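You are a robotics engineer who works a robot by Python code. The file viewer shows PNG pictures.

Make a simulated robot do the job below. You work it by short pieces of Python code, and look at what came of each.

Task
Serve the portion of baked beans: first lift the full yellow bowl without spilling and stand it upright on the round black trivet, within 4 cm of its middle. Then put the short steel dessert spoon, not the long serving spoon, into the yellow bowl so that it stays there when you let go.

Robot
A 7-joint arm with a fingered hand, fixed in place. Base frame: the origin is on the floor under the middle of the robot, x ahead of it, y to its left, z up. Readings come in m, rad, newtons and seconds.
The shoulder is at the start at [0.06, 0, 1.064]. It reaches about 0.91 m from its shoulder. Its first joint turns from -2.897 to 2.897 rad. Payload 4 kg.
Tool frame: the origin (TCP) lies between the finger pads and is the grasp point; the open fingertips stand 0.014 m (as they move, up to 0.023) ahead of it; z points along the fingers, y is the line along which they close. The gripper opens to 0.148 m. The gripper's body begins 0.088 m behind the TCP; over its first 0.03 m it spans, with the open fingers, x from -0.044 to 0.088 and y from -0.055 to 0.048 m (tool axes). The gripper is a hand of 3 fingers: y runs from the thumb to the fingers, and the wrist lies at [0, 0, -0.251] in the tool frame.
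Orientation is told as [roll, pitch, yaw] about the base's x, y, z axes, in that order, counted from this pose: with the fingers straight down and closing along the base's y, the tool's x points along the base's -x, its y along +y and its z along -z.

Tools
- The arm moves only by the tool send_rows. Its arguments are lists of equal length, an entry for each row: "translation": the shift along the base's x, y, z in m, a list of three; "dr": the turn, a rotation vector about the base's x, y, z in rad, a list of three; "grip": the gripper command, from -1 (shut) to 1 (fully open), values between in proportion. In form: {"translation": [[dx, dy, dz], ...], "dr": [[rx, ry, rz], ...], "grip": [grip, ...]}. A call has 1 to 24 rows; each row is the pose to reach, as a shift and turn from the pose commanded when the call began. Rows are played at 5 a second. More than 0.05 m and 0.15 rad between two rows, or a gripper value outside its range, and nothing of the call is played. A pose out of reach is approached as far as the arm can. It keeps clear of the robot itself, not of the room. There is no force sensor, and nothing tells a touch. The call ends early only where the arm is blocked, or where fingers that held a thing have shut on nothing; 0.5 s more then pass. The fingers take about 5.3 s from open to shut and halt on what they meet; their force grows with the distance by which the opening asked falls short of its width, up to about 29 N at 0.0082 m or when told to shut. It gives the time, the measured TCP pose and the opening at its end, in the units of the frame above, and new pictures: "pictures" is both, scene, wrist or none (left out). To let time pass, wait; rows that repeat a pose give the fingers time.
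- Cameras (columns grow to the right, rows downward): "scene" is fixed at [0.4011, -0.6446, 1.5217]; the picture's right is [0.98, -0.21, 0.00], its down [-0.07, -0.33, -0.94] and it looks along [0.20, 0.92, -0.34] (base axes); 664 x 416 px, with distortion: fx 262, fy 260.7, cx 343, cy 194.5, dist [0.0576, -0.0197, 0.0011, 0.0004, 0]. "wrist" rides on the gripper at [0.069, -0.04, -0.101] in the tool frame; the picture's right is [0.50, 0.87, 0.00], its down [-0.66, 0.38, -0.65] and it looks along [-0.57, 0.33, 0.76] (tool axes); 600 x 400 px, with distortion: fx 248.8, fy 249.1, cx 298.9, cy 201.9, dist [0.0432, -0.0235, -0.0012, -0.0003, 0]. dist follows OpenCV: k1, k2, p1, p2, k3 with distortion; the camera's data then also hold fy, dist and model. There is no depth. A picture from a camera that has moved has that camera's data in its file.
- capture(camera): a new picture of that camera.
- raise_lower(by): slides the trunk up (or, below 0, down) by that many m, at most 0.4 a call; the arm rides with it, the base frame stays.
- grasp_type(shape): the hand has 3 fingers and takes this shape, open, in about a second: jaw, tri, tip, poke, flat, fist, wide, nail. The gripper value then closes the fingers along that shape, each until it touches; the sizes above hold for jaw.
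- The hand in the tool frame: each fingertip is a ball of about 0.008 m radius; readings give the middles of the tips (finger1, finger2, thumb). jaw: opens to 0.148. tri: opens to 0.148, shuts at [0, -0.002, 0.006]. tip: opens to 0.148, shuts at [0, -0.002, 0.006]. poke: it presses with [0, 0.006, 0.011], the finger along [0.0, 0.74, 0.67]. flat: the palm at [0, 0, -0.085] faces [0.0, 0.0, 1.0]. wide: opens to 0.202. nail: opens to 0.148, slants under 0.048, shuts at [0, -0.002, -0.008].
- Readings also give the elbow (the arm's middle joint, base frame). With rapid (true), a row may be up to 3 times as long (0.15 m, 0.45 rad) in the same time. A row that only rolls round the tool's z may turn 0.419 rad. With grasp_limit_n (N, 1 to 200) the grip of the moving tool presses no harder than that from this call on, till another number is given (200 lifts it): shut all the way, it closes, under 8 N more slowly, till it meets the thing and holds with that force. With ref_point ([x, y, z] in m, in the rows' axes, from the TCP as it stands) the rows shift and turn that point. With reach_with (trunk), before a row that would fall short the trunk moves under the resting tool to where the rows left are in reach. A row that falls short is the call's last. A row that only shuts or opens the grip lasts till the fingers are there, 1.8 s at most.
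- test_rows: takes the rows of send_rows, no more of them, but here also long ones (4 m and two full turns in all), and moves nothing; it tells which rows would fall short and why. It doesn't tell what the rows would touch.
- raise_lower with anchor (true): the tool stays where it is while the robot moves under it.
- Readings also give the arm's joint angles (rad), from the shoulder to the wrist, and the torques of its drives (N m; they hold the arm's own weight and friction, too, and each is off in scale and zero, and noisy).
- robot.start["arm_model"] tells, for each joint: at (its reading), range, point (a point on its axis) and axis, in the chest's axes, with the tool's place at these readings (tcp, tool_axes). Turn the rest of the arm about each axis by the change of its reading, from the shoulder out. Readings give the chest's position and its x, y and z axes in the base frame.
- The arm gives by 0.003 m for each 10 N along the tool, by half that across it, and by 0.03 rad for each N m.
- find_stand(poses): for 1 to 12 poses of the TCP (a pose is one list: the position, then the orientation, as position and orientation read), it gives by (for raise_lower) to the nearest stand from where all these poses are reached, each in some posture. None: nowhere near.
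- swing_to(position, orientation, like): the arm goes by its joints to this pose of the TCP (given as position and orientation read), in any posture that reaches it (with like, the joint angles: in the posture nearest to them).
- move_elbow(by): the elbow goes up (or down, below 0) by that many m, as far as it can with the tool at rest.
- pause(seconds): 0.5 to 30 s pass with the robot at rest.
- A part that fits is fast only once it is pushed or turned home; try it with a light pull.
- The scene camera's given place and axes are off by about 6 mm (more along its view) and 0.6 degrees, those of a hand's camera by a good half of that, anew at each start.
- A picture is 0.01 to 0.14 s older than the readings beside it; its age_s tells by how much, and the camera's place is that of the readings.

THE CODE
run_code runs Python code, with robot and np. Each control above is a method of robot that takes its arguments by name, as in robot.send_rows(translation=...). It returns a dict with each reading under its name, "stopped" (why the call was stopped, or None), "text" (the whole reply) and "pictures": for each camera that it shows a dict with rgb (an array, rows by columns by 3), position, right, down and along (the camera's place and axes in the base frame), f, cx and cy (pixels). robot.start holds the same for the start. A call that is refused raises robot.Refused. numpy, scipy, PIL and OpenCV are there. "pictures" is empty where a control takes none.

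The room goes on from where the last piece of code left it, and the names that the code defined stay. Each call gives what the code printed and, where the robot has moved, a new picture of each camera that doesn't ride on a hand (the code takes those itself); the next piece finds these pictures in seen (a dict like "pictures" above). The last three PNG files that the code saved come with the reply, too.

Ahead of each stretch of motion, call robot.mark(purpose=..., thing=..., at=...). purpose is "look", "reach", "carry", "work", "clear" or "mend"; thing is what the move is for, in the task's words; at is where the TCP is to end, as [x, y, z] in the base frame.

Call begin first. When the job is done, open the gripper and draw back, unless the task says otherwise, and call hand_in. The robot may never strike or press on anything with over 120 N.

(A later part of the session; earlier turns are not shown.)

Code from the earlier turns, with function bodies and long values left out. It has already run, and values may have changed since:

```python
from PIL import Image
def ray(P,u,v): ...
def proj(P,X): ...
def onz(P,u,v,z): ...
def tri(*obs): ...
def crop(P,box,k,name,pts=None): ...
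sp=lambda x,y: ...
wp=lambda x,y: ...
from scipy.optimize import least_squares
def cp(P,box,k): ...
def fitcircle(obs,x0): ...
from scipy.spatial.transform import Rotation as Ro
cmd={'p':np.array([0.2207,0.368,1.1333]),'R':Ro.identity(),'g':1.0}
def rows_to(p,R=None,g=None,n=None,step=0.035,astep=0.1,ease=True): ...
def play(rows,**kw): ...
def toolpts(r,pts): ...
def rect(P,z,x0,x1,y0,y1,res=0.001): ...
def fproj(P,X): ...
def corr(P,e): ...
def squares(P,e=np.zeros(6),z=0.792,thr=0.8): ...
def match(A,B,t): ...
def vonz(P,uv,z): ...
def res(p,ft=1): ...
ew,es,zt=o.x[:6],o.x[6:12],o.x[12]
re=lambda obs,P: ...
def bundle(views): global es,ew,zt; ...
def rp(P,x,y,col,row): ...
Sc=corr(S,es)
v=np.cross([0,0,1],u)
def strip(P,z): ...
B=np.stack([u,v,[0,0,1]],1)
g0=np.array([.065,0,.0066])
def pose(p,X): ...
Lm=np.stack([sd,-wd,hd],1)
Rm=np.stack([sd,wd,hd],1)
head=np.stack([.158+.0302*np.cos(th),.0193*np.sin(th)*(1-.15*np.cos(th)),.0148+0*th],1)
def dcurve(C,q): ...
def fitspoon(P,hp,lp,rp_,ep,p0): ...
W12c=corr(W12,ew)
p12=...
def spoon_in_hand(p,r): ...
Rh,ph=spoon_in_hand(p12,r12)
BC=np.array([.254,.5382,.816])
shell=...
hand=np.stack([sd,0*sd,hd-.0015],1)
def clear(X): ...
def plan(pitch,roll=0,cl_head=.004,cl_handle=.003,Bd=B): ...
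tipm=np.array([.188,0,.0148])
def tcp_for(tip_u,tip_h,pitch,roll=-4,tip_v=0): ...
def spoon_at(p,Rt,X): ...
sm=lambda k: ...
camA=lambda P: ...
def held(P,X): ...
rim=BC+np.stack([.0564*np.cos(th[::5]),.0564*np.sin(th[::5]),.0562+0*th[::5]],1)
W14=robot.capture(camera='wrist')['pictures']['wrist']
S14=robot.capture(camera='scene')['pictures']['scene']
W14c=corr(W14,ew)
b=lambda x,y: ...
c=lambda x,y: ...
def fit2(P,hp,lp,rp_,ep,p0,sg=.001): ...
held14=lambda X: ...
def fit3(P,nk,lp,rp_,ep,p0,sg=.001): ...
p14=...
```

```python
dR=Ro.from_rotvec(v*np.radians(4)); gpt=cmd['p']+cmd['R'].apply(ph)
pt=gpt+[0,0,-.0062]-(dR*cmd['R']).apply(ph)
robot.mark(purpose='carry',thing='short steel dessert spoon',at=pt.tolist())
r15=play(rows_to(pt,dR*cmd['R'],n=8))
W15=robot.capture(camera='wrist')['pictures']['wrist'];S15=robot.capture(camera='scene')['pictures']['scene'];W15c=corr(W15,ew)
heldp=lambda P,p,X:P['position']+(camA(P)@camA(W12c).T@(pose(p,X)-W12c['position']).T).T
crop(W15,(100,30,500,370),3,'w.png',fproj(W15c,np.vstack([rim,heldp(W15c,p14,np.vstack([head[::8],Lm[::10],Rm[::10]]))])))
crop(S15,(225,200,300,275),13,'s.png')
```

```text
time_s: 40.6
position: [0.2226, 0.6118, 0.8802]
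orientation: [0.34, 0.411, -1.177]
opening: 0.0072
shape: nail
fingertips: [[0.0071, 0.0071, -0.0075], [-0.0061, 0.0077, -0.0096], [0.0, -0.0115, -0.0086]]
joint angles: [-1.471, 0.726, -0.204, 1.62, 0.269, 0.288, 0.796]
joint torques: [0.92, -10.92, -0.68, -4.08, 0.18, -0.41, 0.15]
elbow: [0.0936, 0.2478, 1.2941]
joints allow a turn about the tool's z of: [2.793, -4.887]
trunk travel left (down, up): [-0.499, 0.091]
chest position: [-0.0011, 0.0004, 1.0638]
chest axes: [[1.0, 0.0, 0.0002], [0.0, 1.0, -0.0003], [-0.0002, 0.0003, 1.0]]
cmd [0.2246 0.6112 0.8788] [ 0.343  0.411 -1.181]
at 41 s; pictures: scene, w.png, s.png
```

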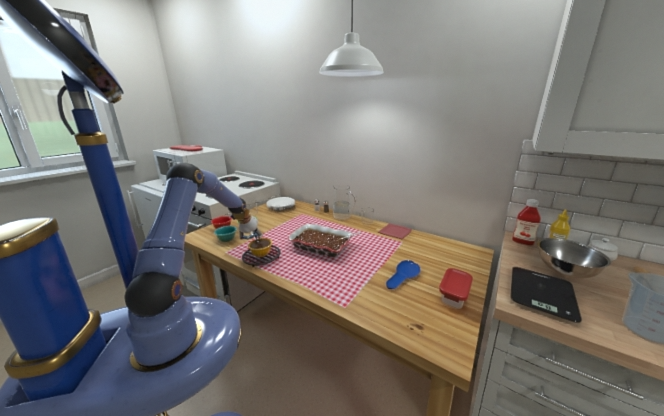

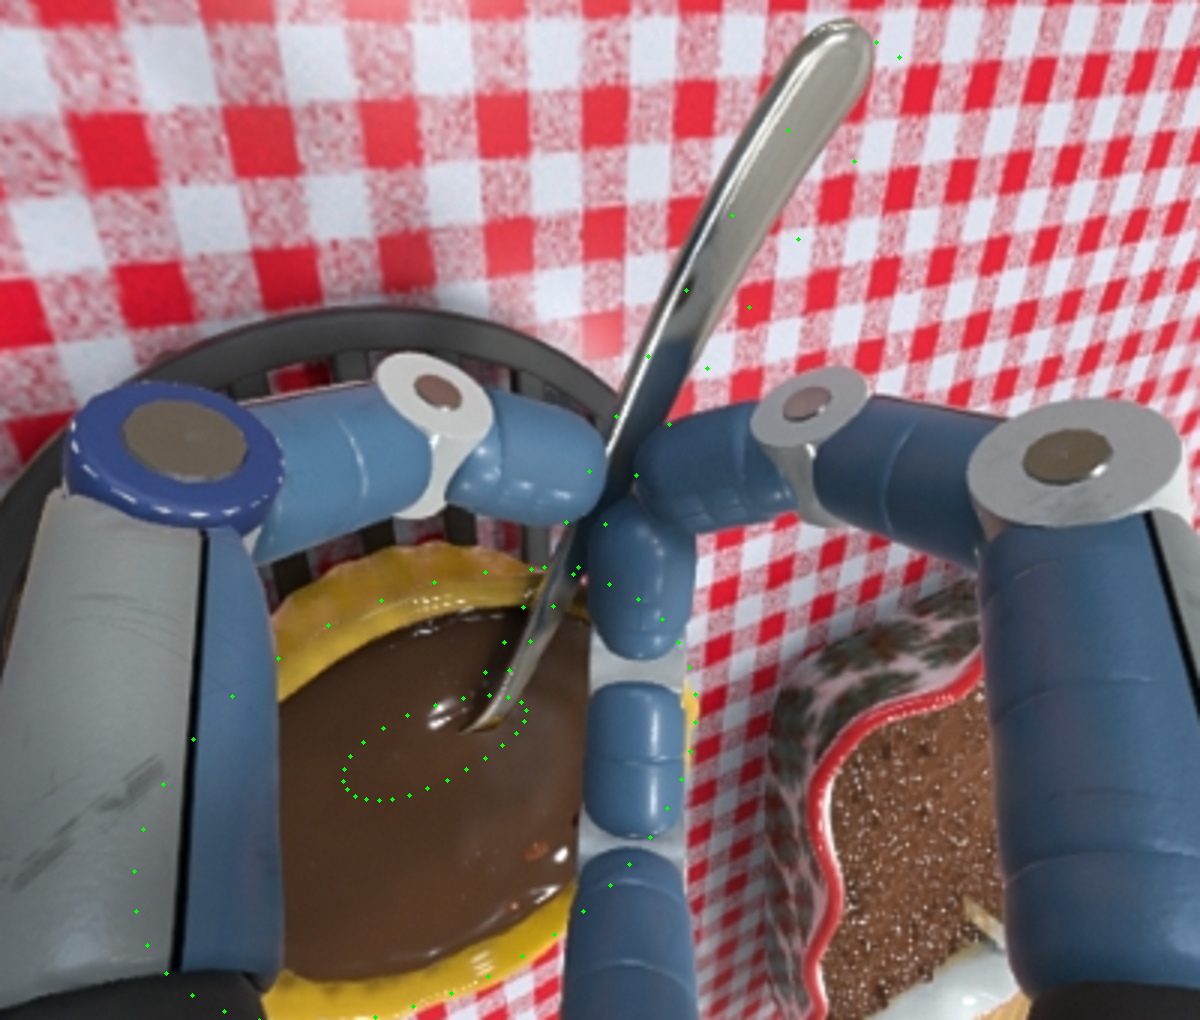

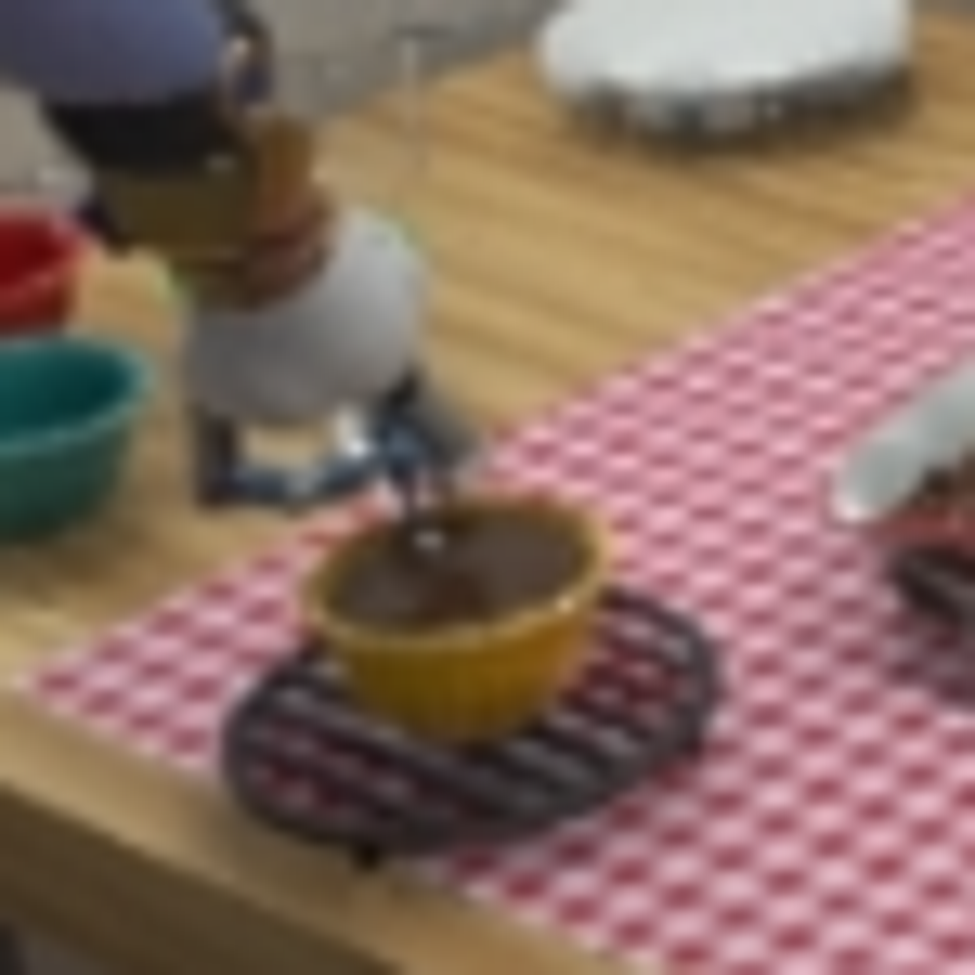

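```python
robot.mark(purpose='clear',thing='short steel dessert spoon',at=cmd['p'].tolist())
gs=[2*o/0.148-1 for o in (.013,.020,.032)]
r16=play(dict(translation=[[0,0,0]]*3,dr=[[0,0,0]]*3,grip=gs))
W16=robot.capture(camera='wrist')['pictures']['wrist'];S16=robot.capture(camera='scene')['pictures']['scene'];W16c=corr(W16,ew)
crop(W16,(100,0,500,400),3,'w.png')
crop(S16,(225,200,300,275),13,'s.png')
```

```text
time_s: 42.9
position: [0.224, 0.6114, 0.8814]
orientation: [0.342, 0.413, -1.176]
opening: 0.0332
shape: nail
fingertips: [[0.0215, 0.0122, -0.0074], [-0.022, 0.0128, -0.0091], [-0.0001, -0.0231, -0.0077]]
joint angles: [-1.47, 0.724, -0.201, 1.62, 0.269, 0.286, 0.792]
joint torques: [0.08, -10.06, -1.34, -3.69, 0.11, -0.12, 0.22]
elbow: [0.0918, 0.2474, 1.2915]
joints allow a turn about the tool's z of: [2.793, -4.887]
trunk travel left (down, up): [-0.499, 0.091]
chest position: [-0.0011, 0.0003, 1.0639]
chest axes: [[1.0, 0.0001, 0.0002], [-0.0001, 1.0, -0.0001], [-0.0002, 0.0001, 1.0]]
cmd [0.2246 0.6112 0.8788] [ 0.343  0.411 -1.181]
at 43 s; pictures: scene, w.png, s.png
```

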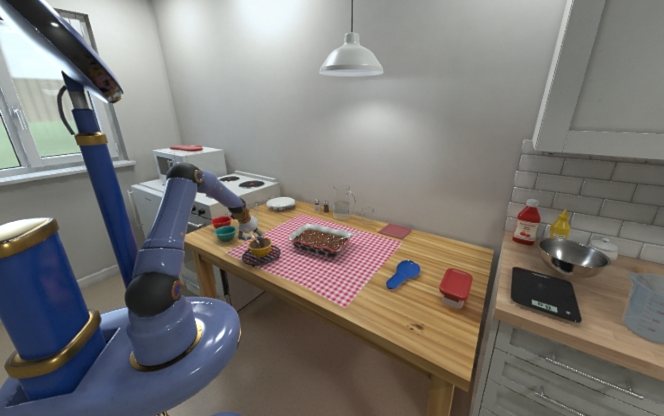

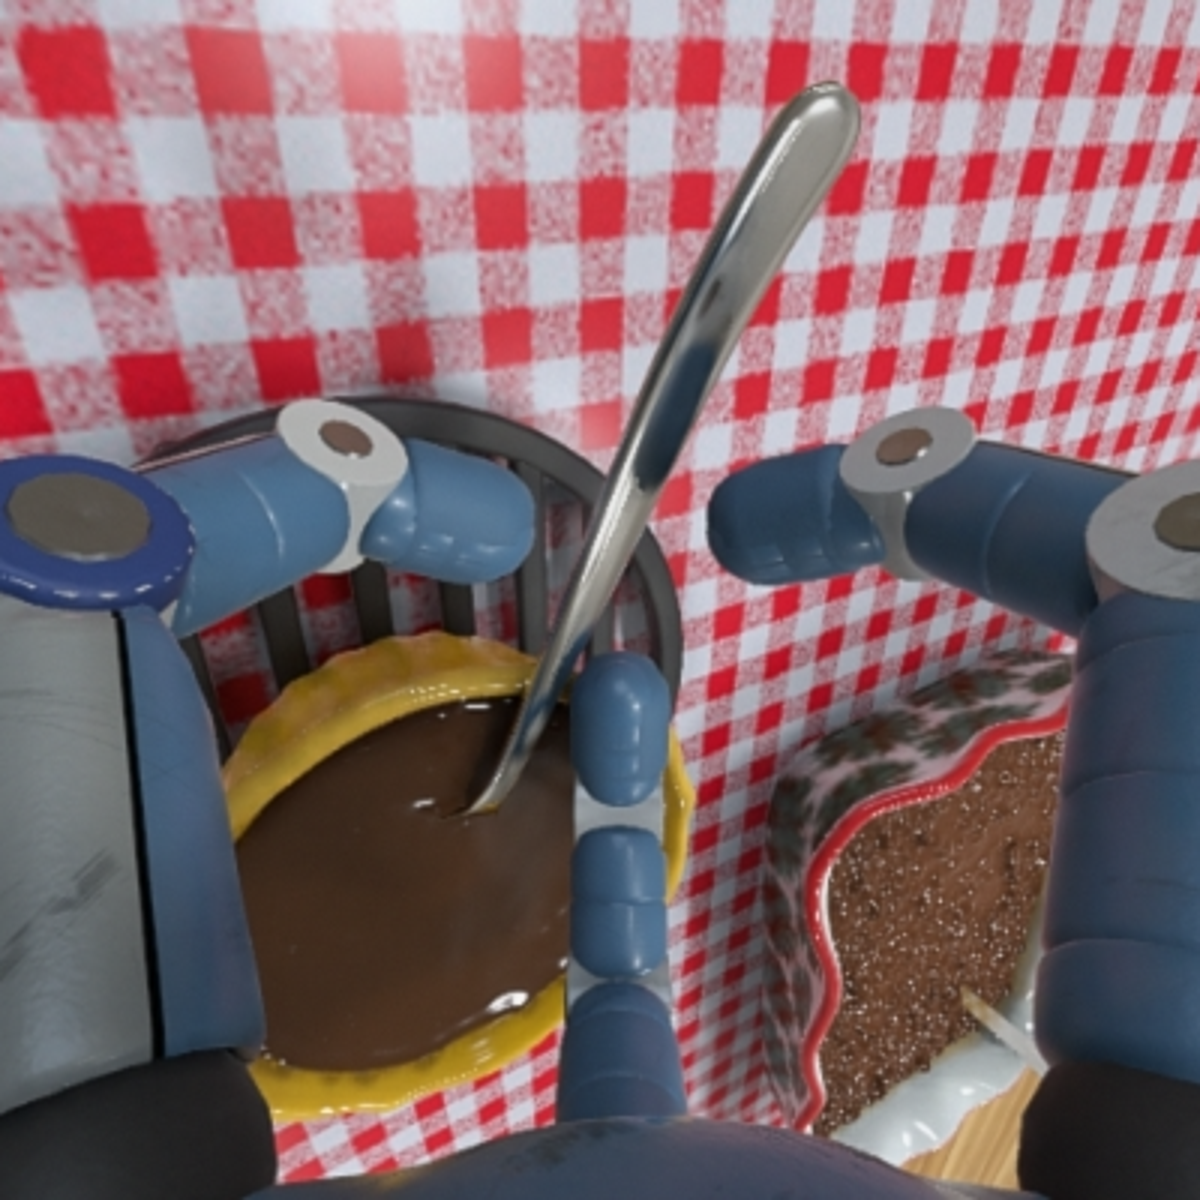

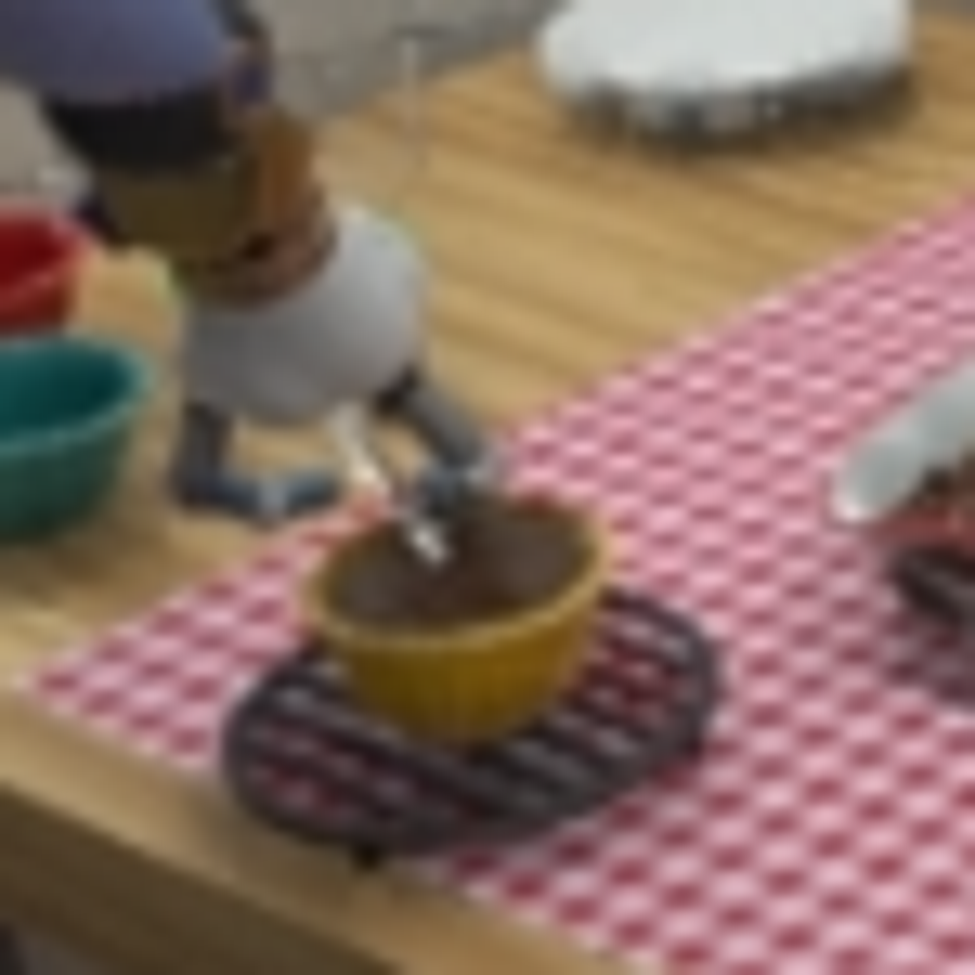

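```python
d=cmd['R'].apply([0,0,1.])+np.array([0,0,1.]); d/=np.linalg.norm(d)
pt=cmd['p']+0.16*d
robot.mark(purpose='clear',thing='short steel dessert spoon',at=pt.tolist())
rows=rows_to(pt,n=18)
rows['grip']=[cmd['g'] if t[2]<.025 else 1. for t in rows['translation']]
print(robot.test_rows(**rows)['text'])
r17=play(rows)
W17=robot.capture(camera='wrist')['pictures']['wrist'];S17=robot.capture(camera='scene')['pictures']['scene'];W17c=corr(W17,ew)
crop(W17,(0,0,600,400),2,'w.png',fproj(W17c,rim))
crop(S17,(195,170,435,320),6,'s.png')
```

```text
every row is in reach
fingertips at the last pose, as now bent (base frame): [[0.213, 0.589, 1.053], [0.229, 0.552, 1.037], [0.187, 0.563, 1.033]]
time_s: 47.2
position: [0.2105, 0.5723, 1.0342]
orientation: [0.339, 0.413, -1.18]
opening: 0.1475
shape: nail
fingertips: [[0.07, 0.0412, 0.006], [-0.0705, 0.0404, 0.0059], [-0.0003, -0.0825, 0.0062]]
joint angles: [-1.628, 0.403, -0.382, 1.655, 0.201, 0.586, 0.855]
joint torques: [0.27, -8.45, -0.31, -5.01, 0.24, -0.62, 0.1]
elbow: [0.0638, 0.162, 1.3578]
joints allow a turn about the tool's z of: [1.222, -4.712]
trunk travel left (down, up): [-0.499, 0.091]
chest position: [-0.0009, 0.0003, 1.0635]
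chest axes: [[1.0, 0.0, 0.0], [0.0, 1.0, -0.0001], [0.0, 0.0001, 1.0]]
cmd [0.2106 0.5717 1.0332] [ 0.343  0.411 -1.181]
at 47 s; pictures: scene, w.png, s.png
```

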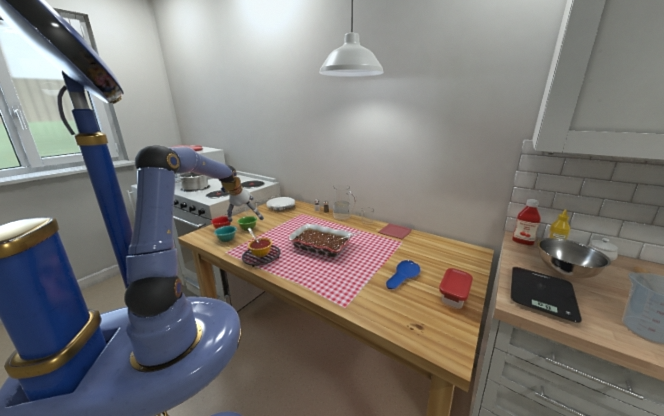

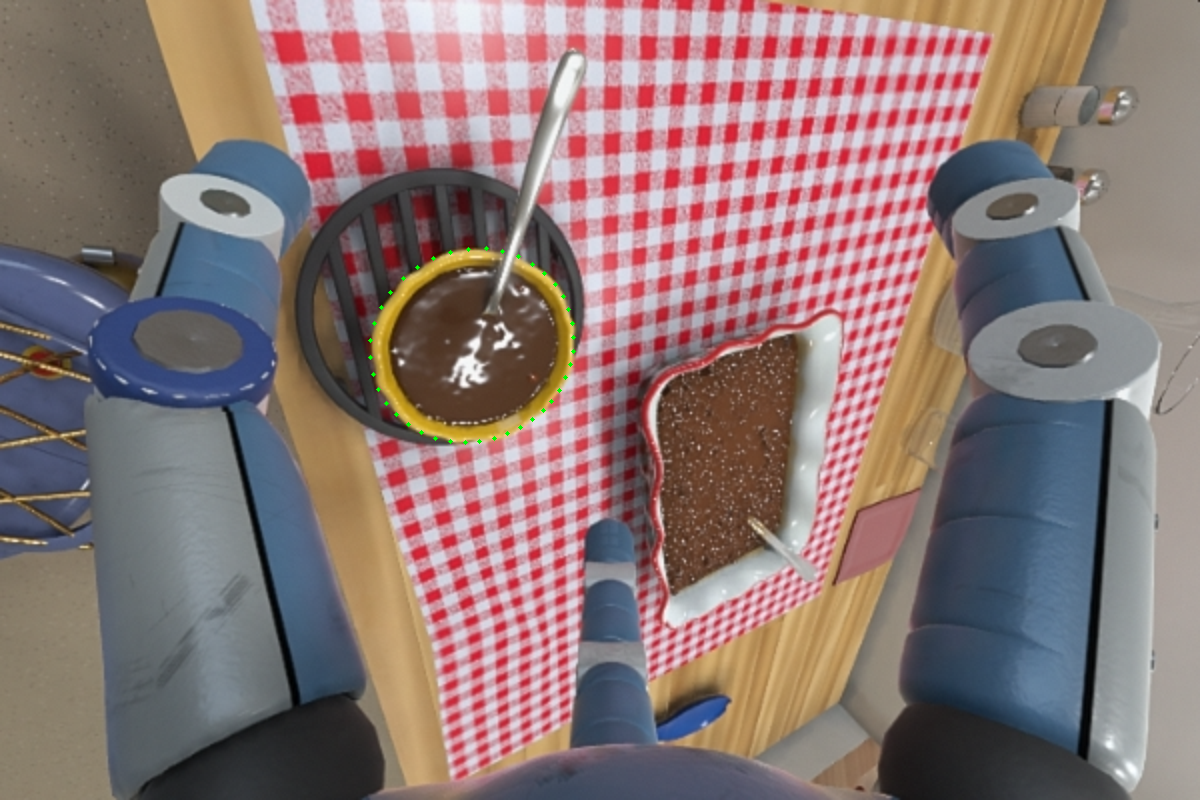

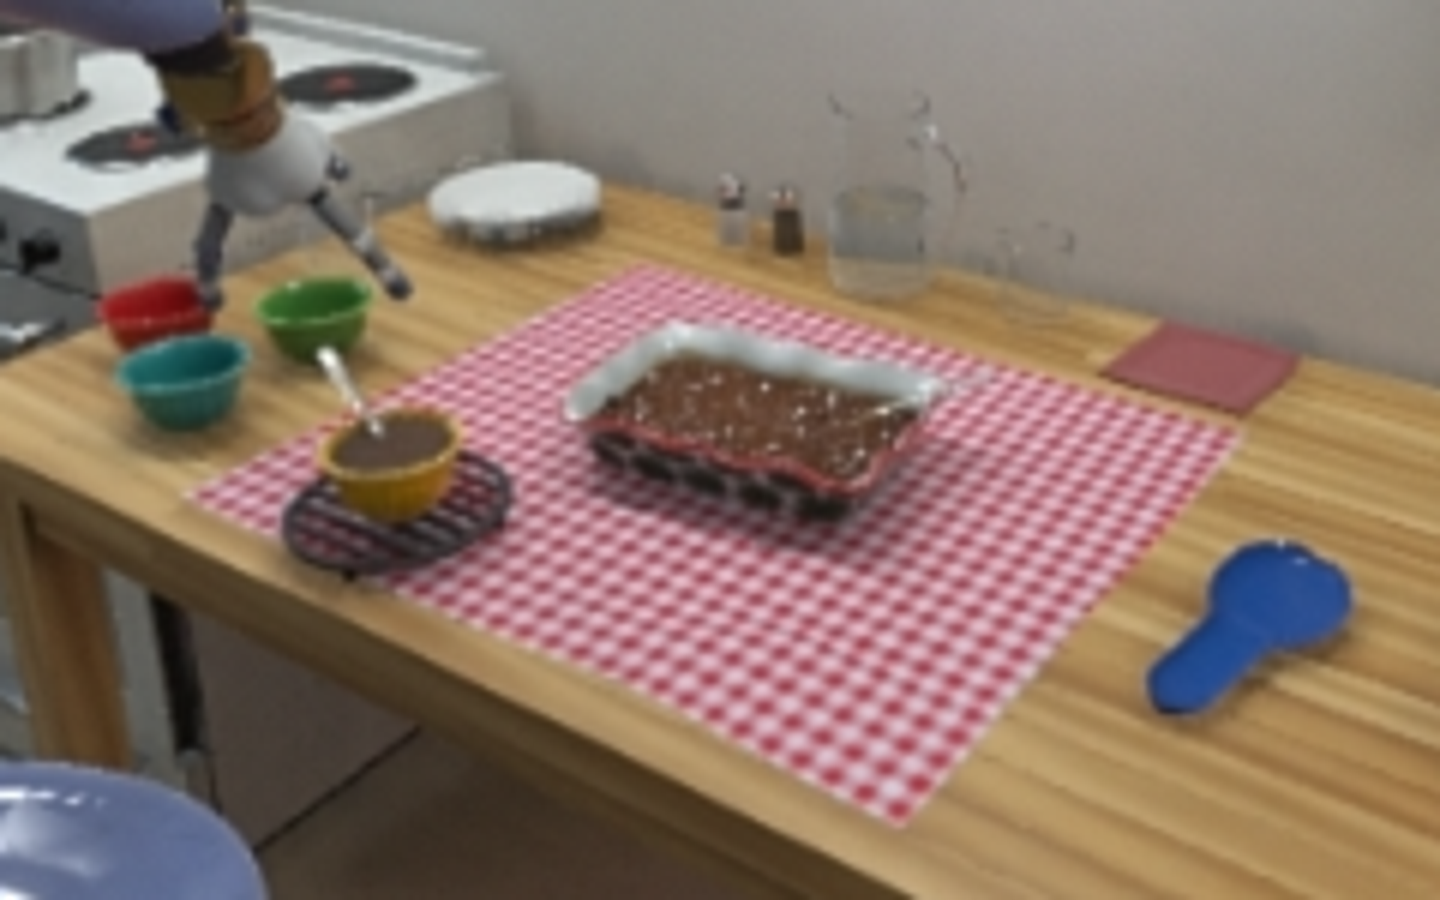

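```python
robot.pause(seconds=3)
W18=robot.capture(camera='wrist')['pictures']['wrist']
Image.fromarray(np.hstack([W17['rgb'][10:240,140:310],W18['rgb'][10:240,140:310]])).resize((1360,920),Image.BICUBIC).save('w.png')
print(tri(cp(W16c,(100,0),3)(838,84),cp(W17c,(0,0),2)(577,51)),tri(cp(W16c,(100,0),3)(483,808),cp(W17c,(0,0),2)(492,310)))
```

```text
(array([0.1924, 0.6705, 0.8956]), [0.0005, 0.0005]) (array([0.2422, 0.5603, 0.8732]), [0.0007, 0.0007])
at 50 s; pictures: scene, w.png
```

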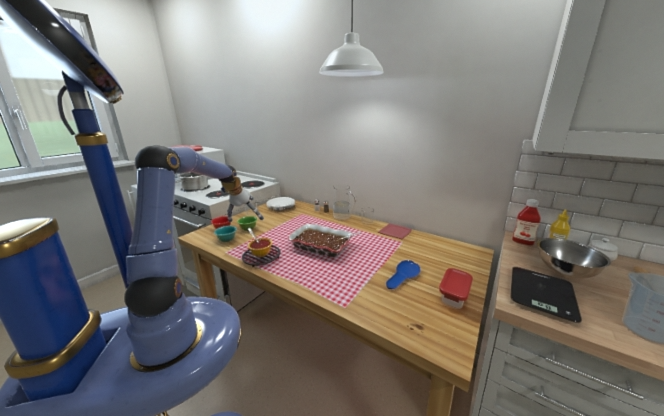

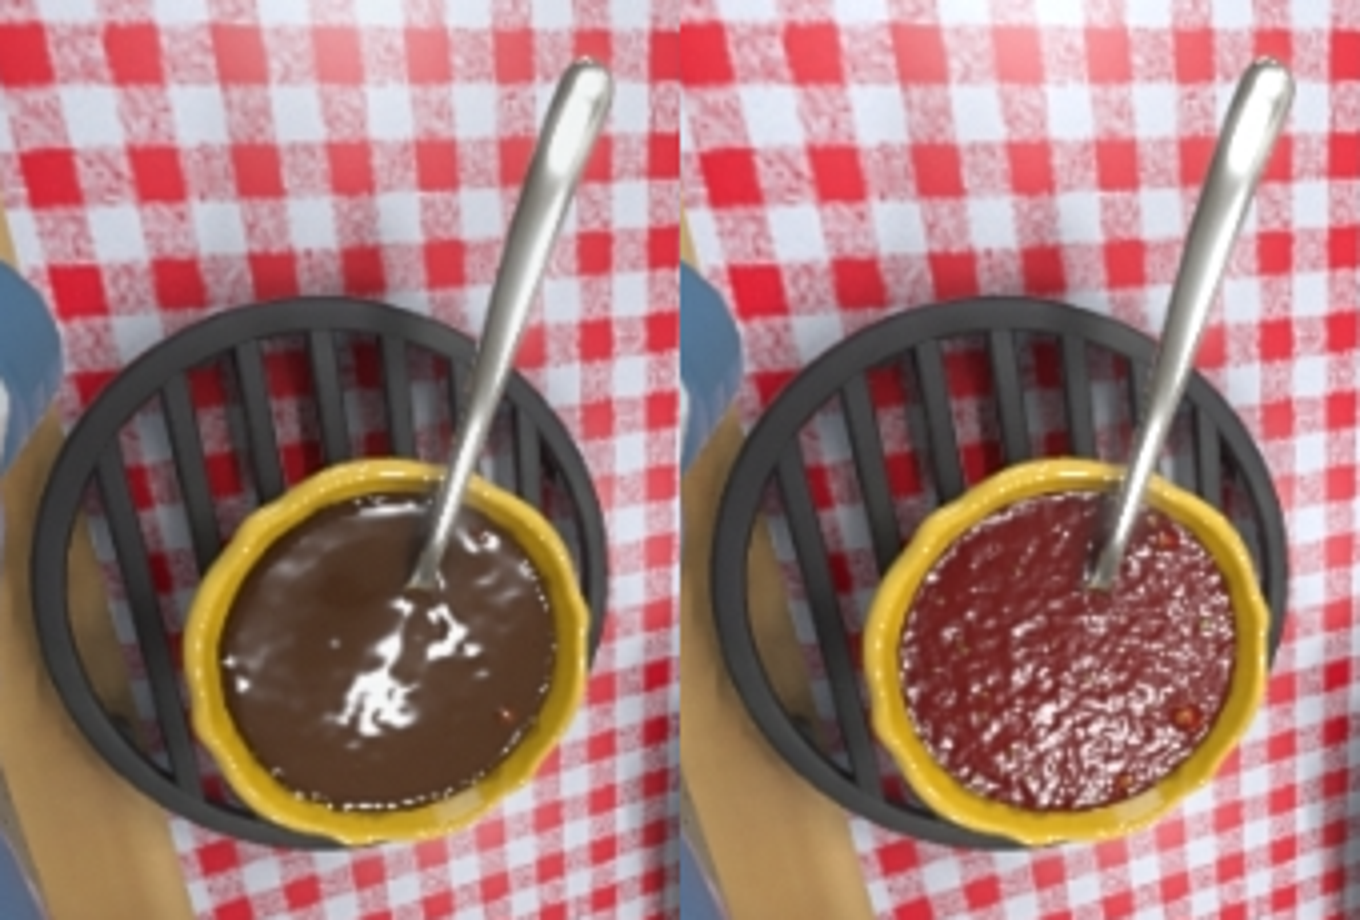

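Request:
hand_in()

```text
Handed in.
```

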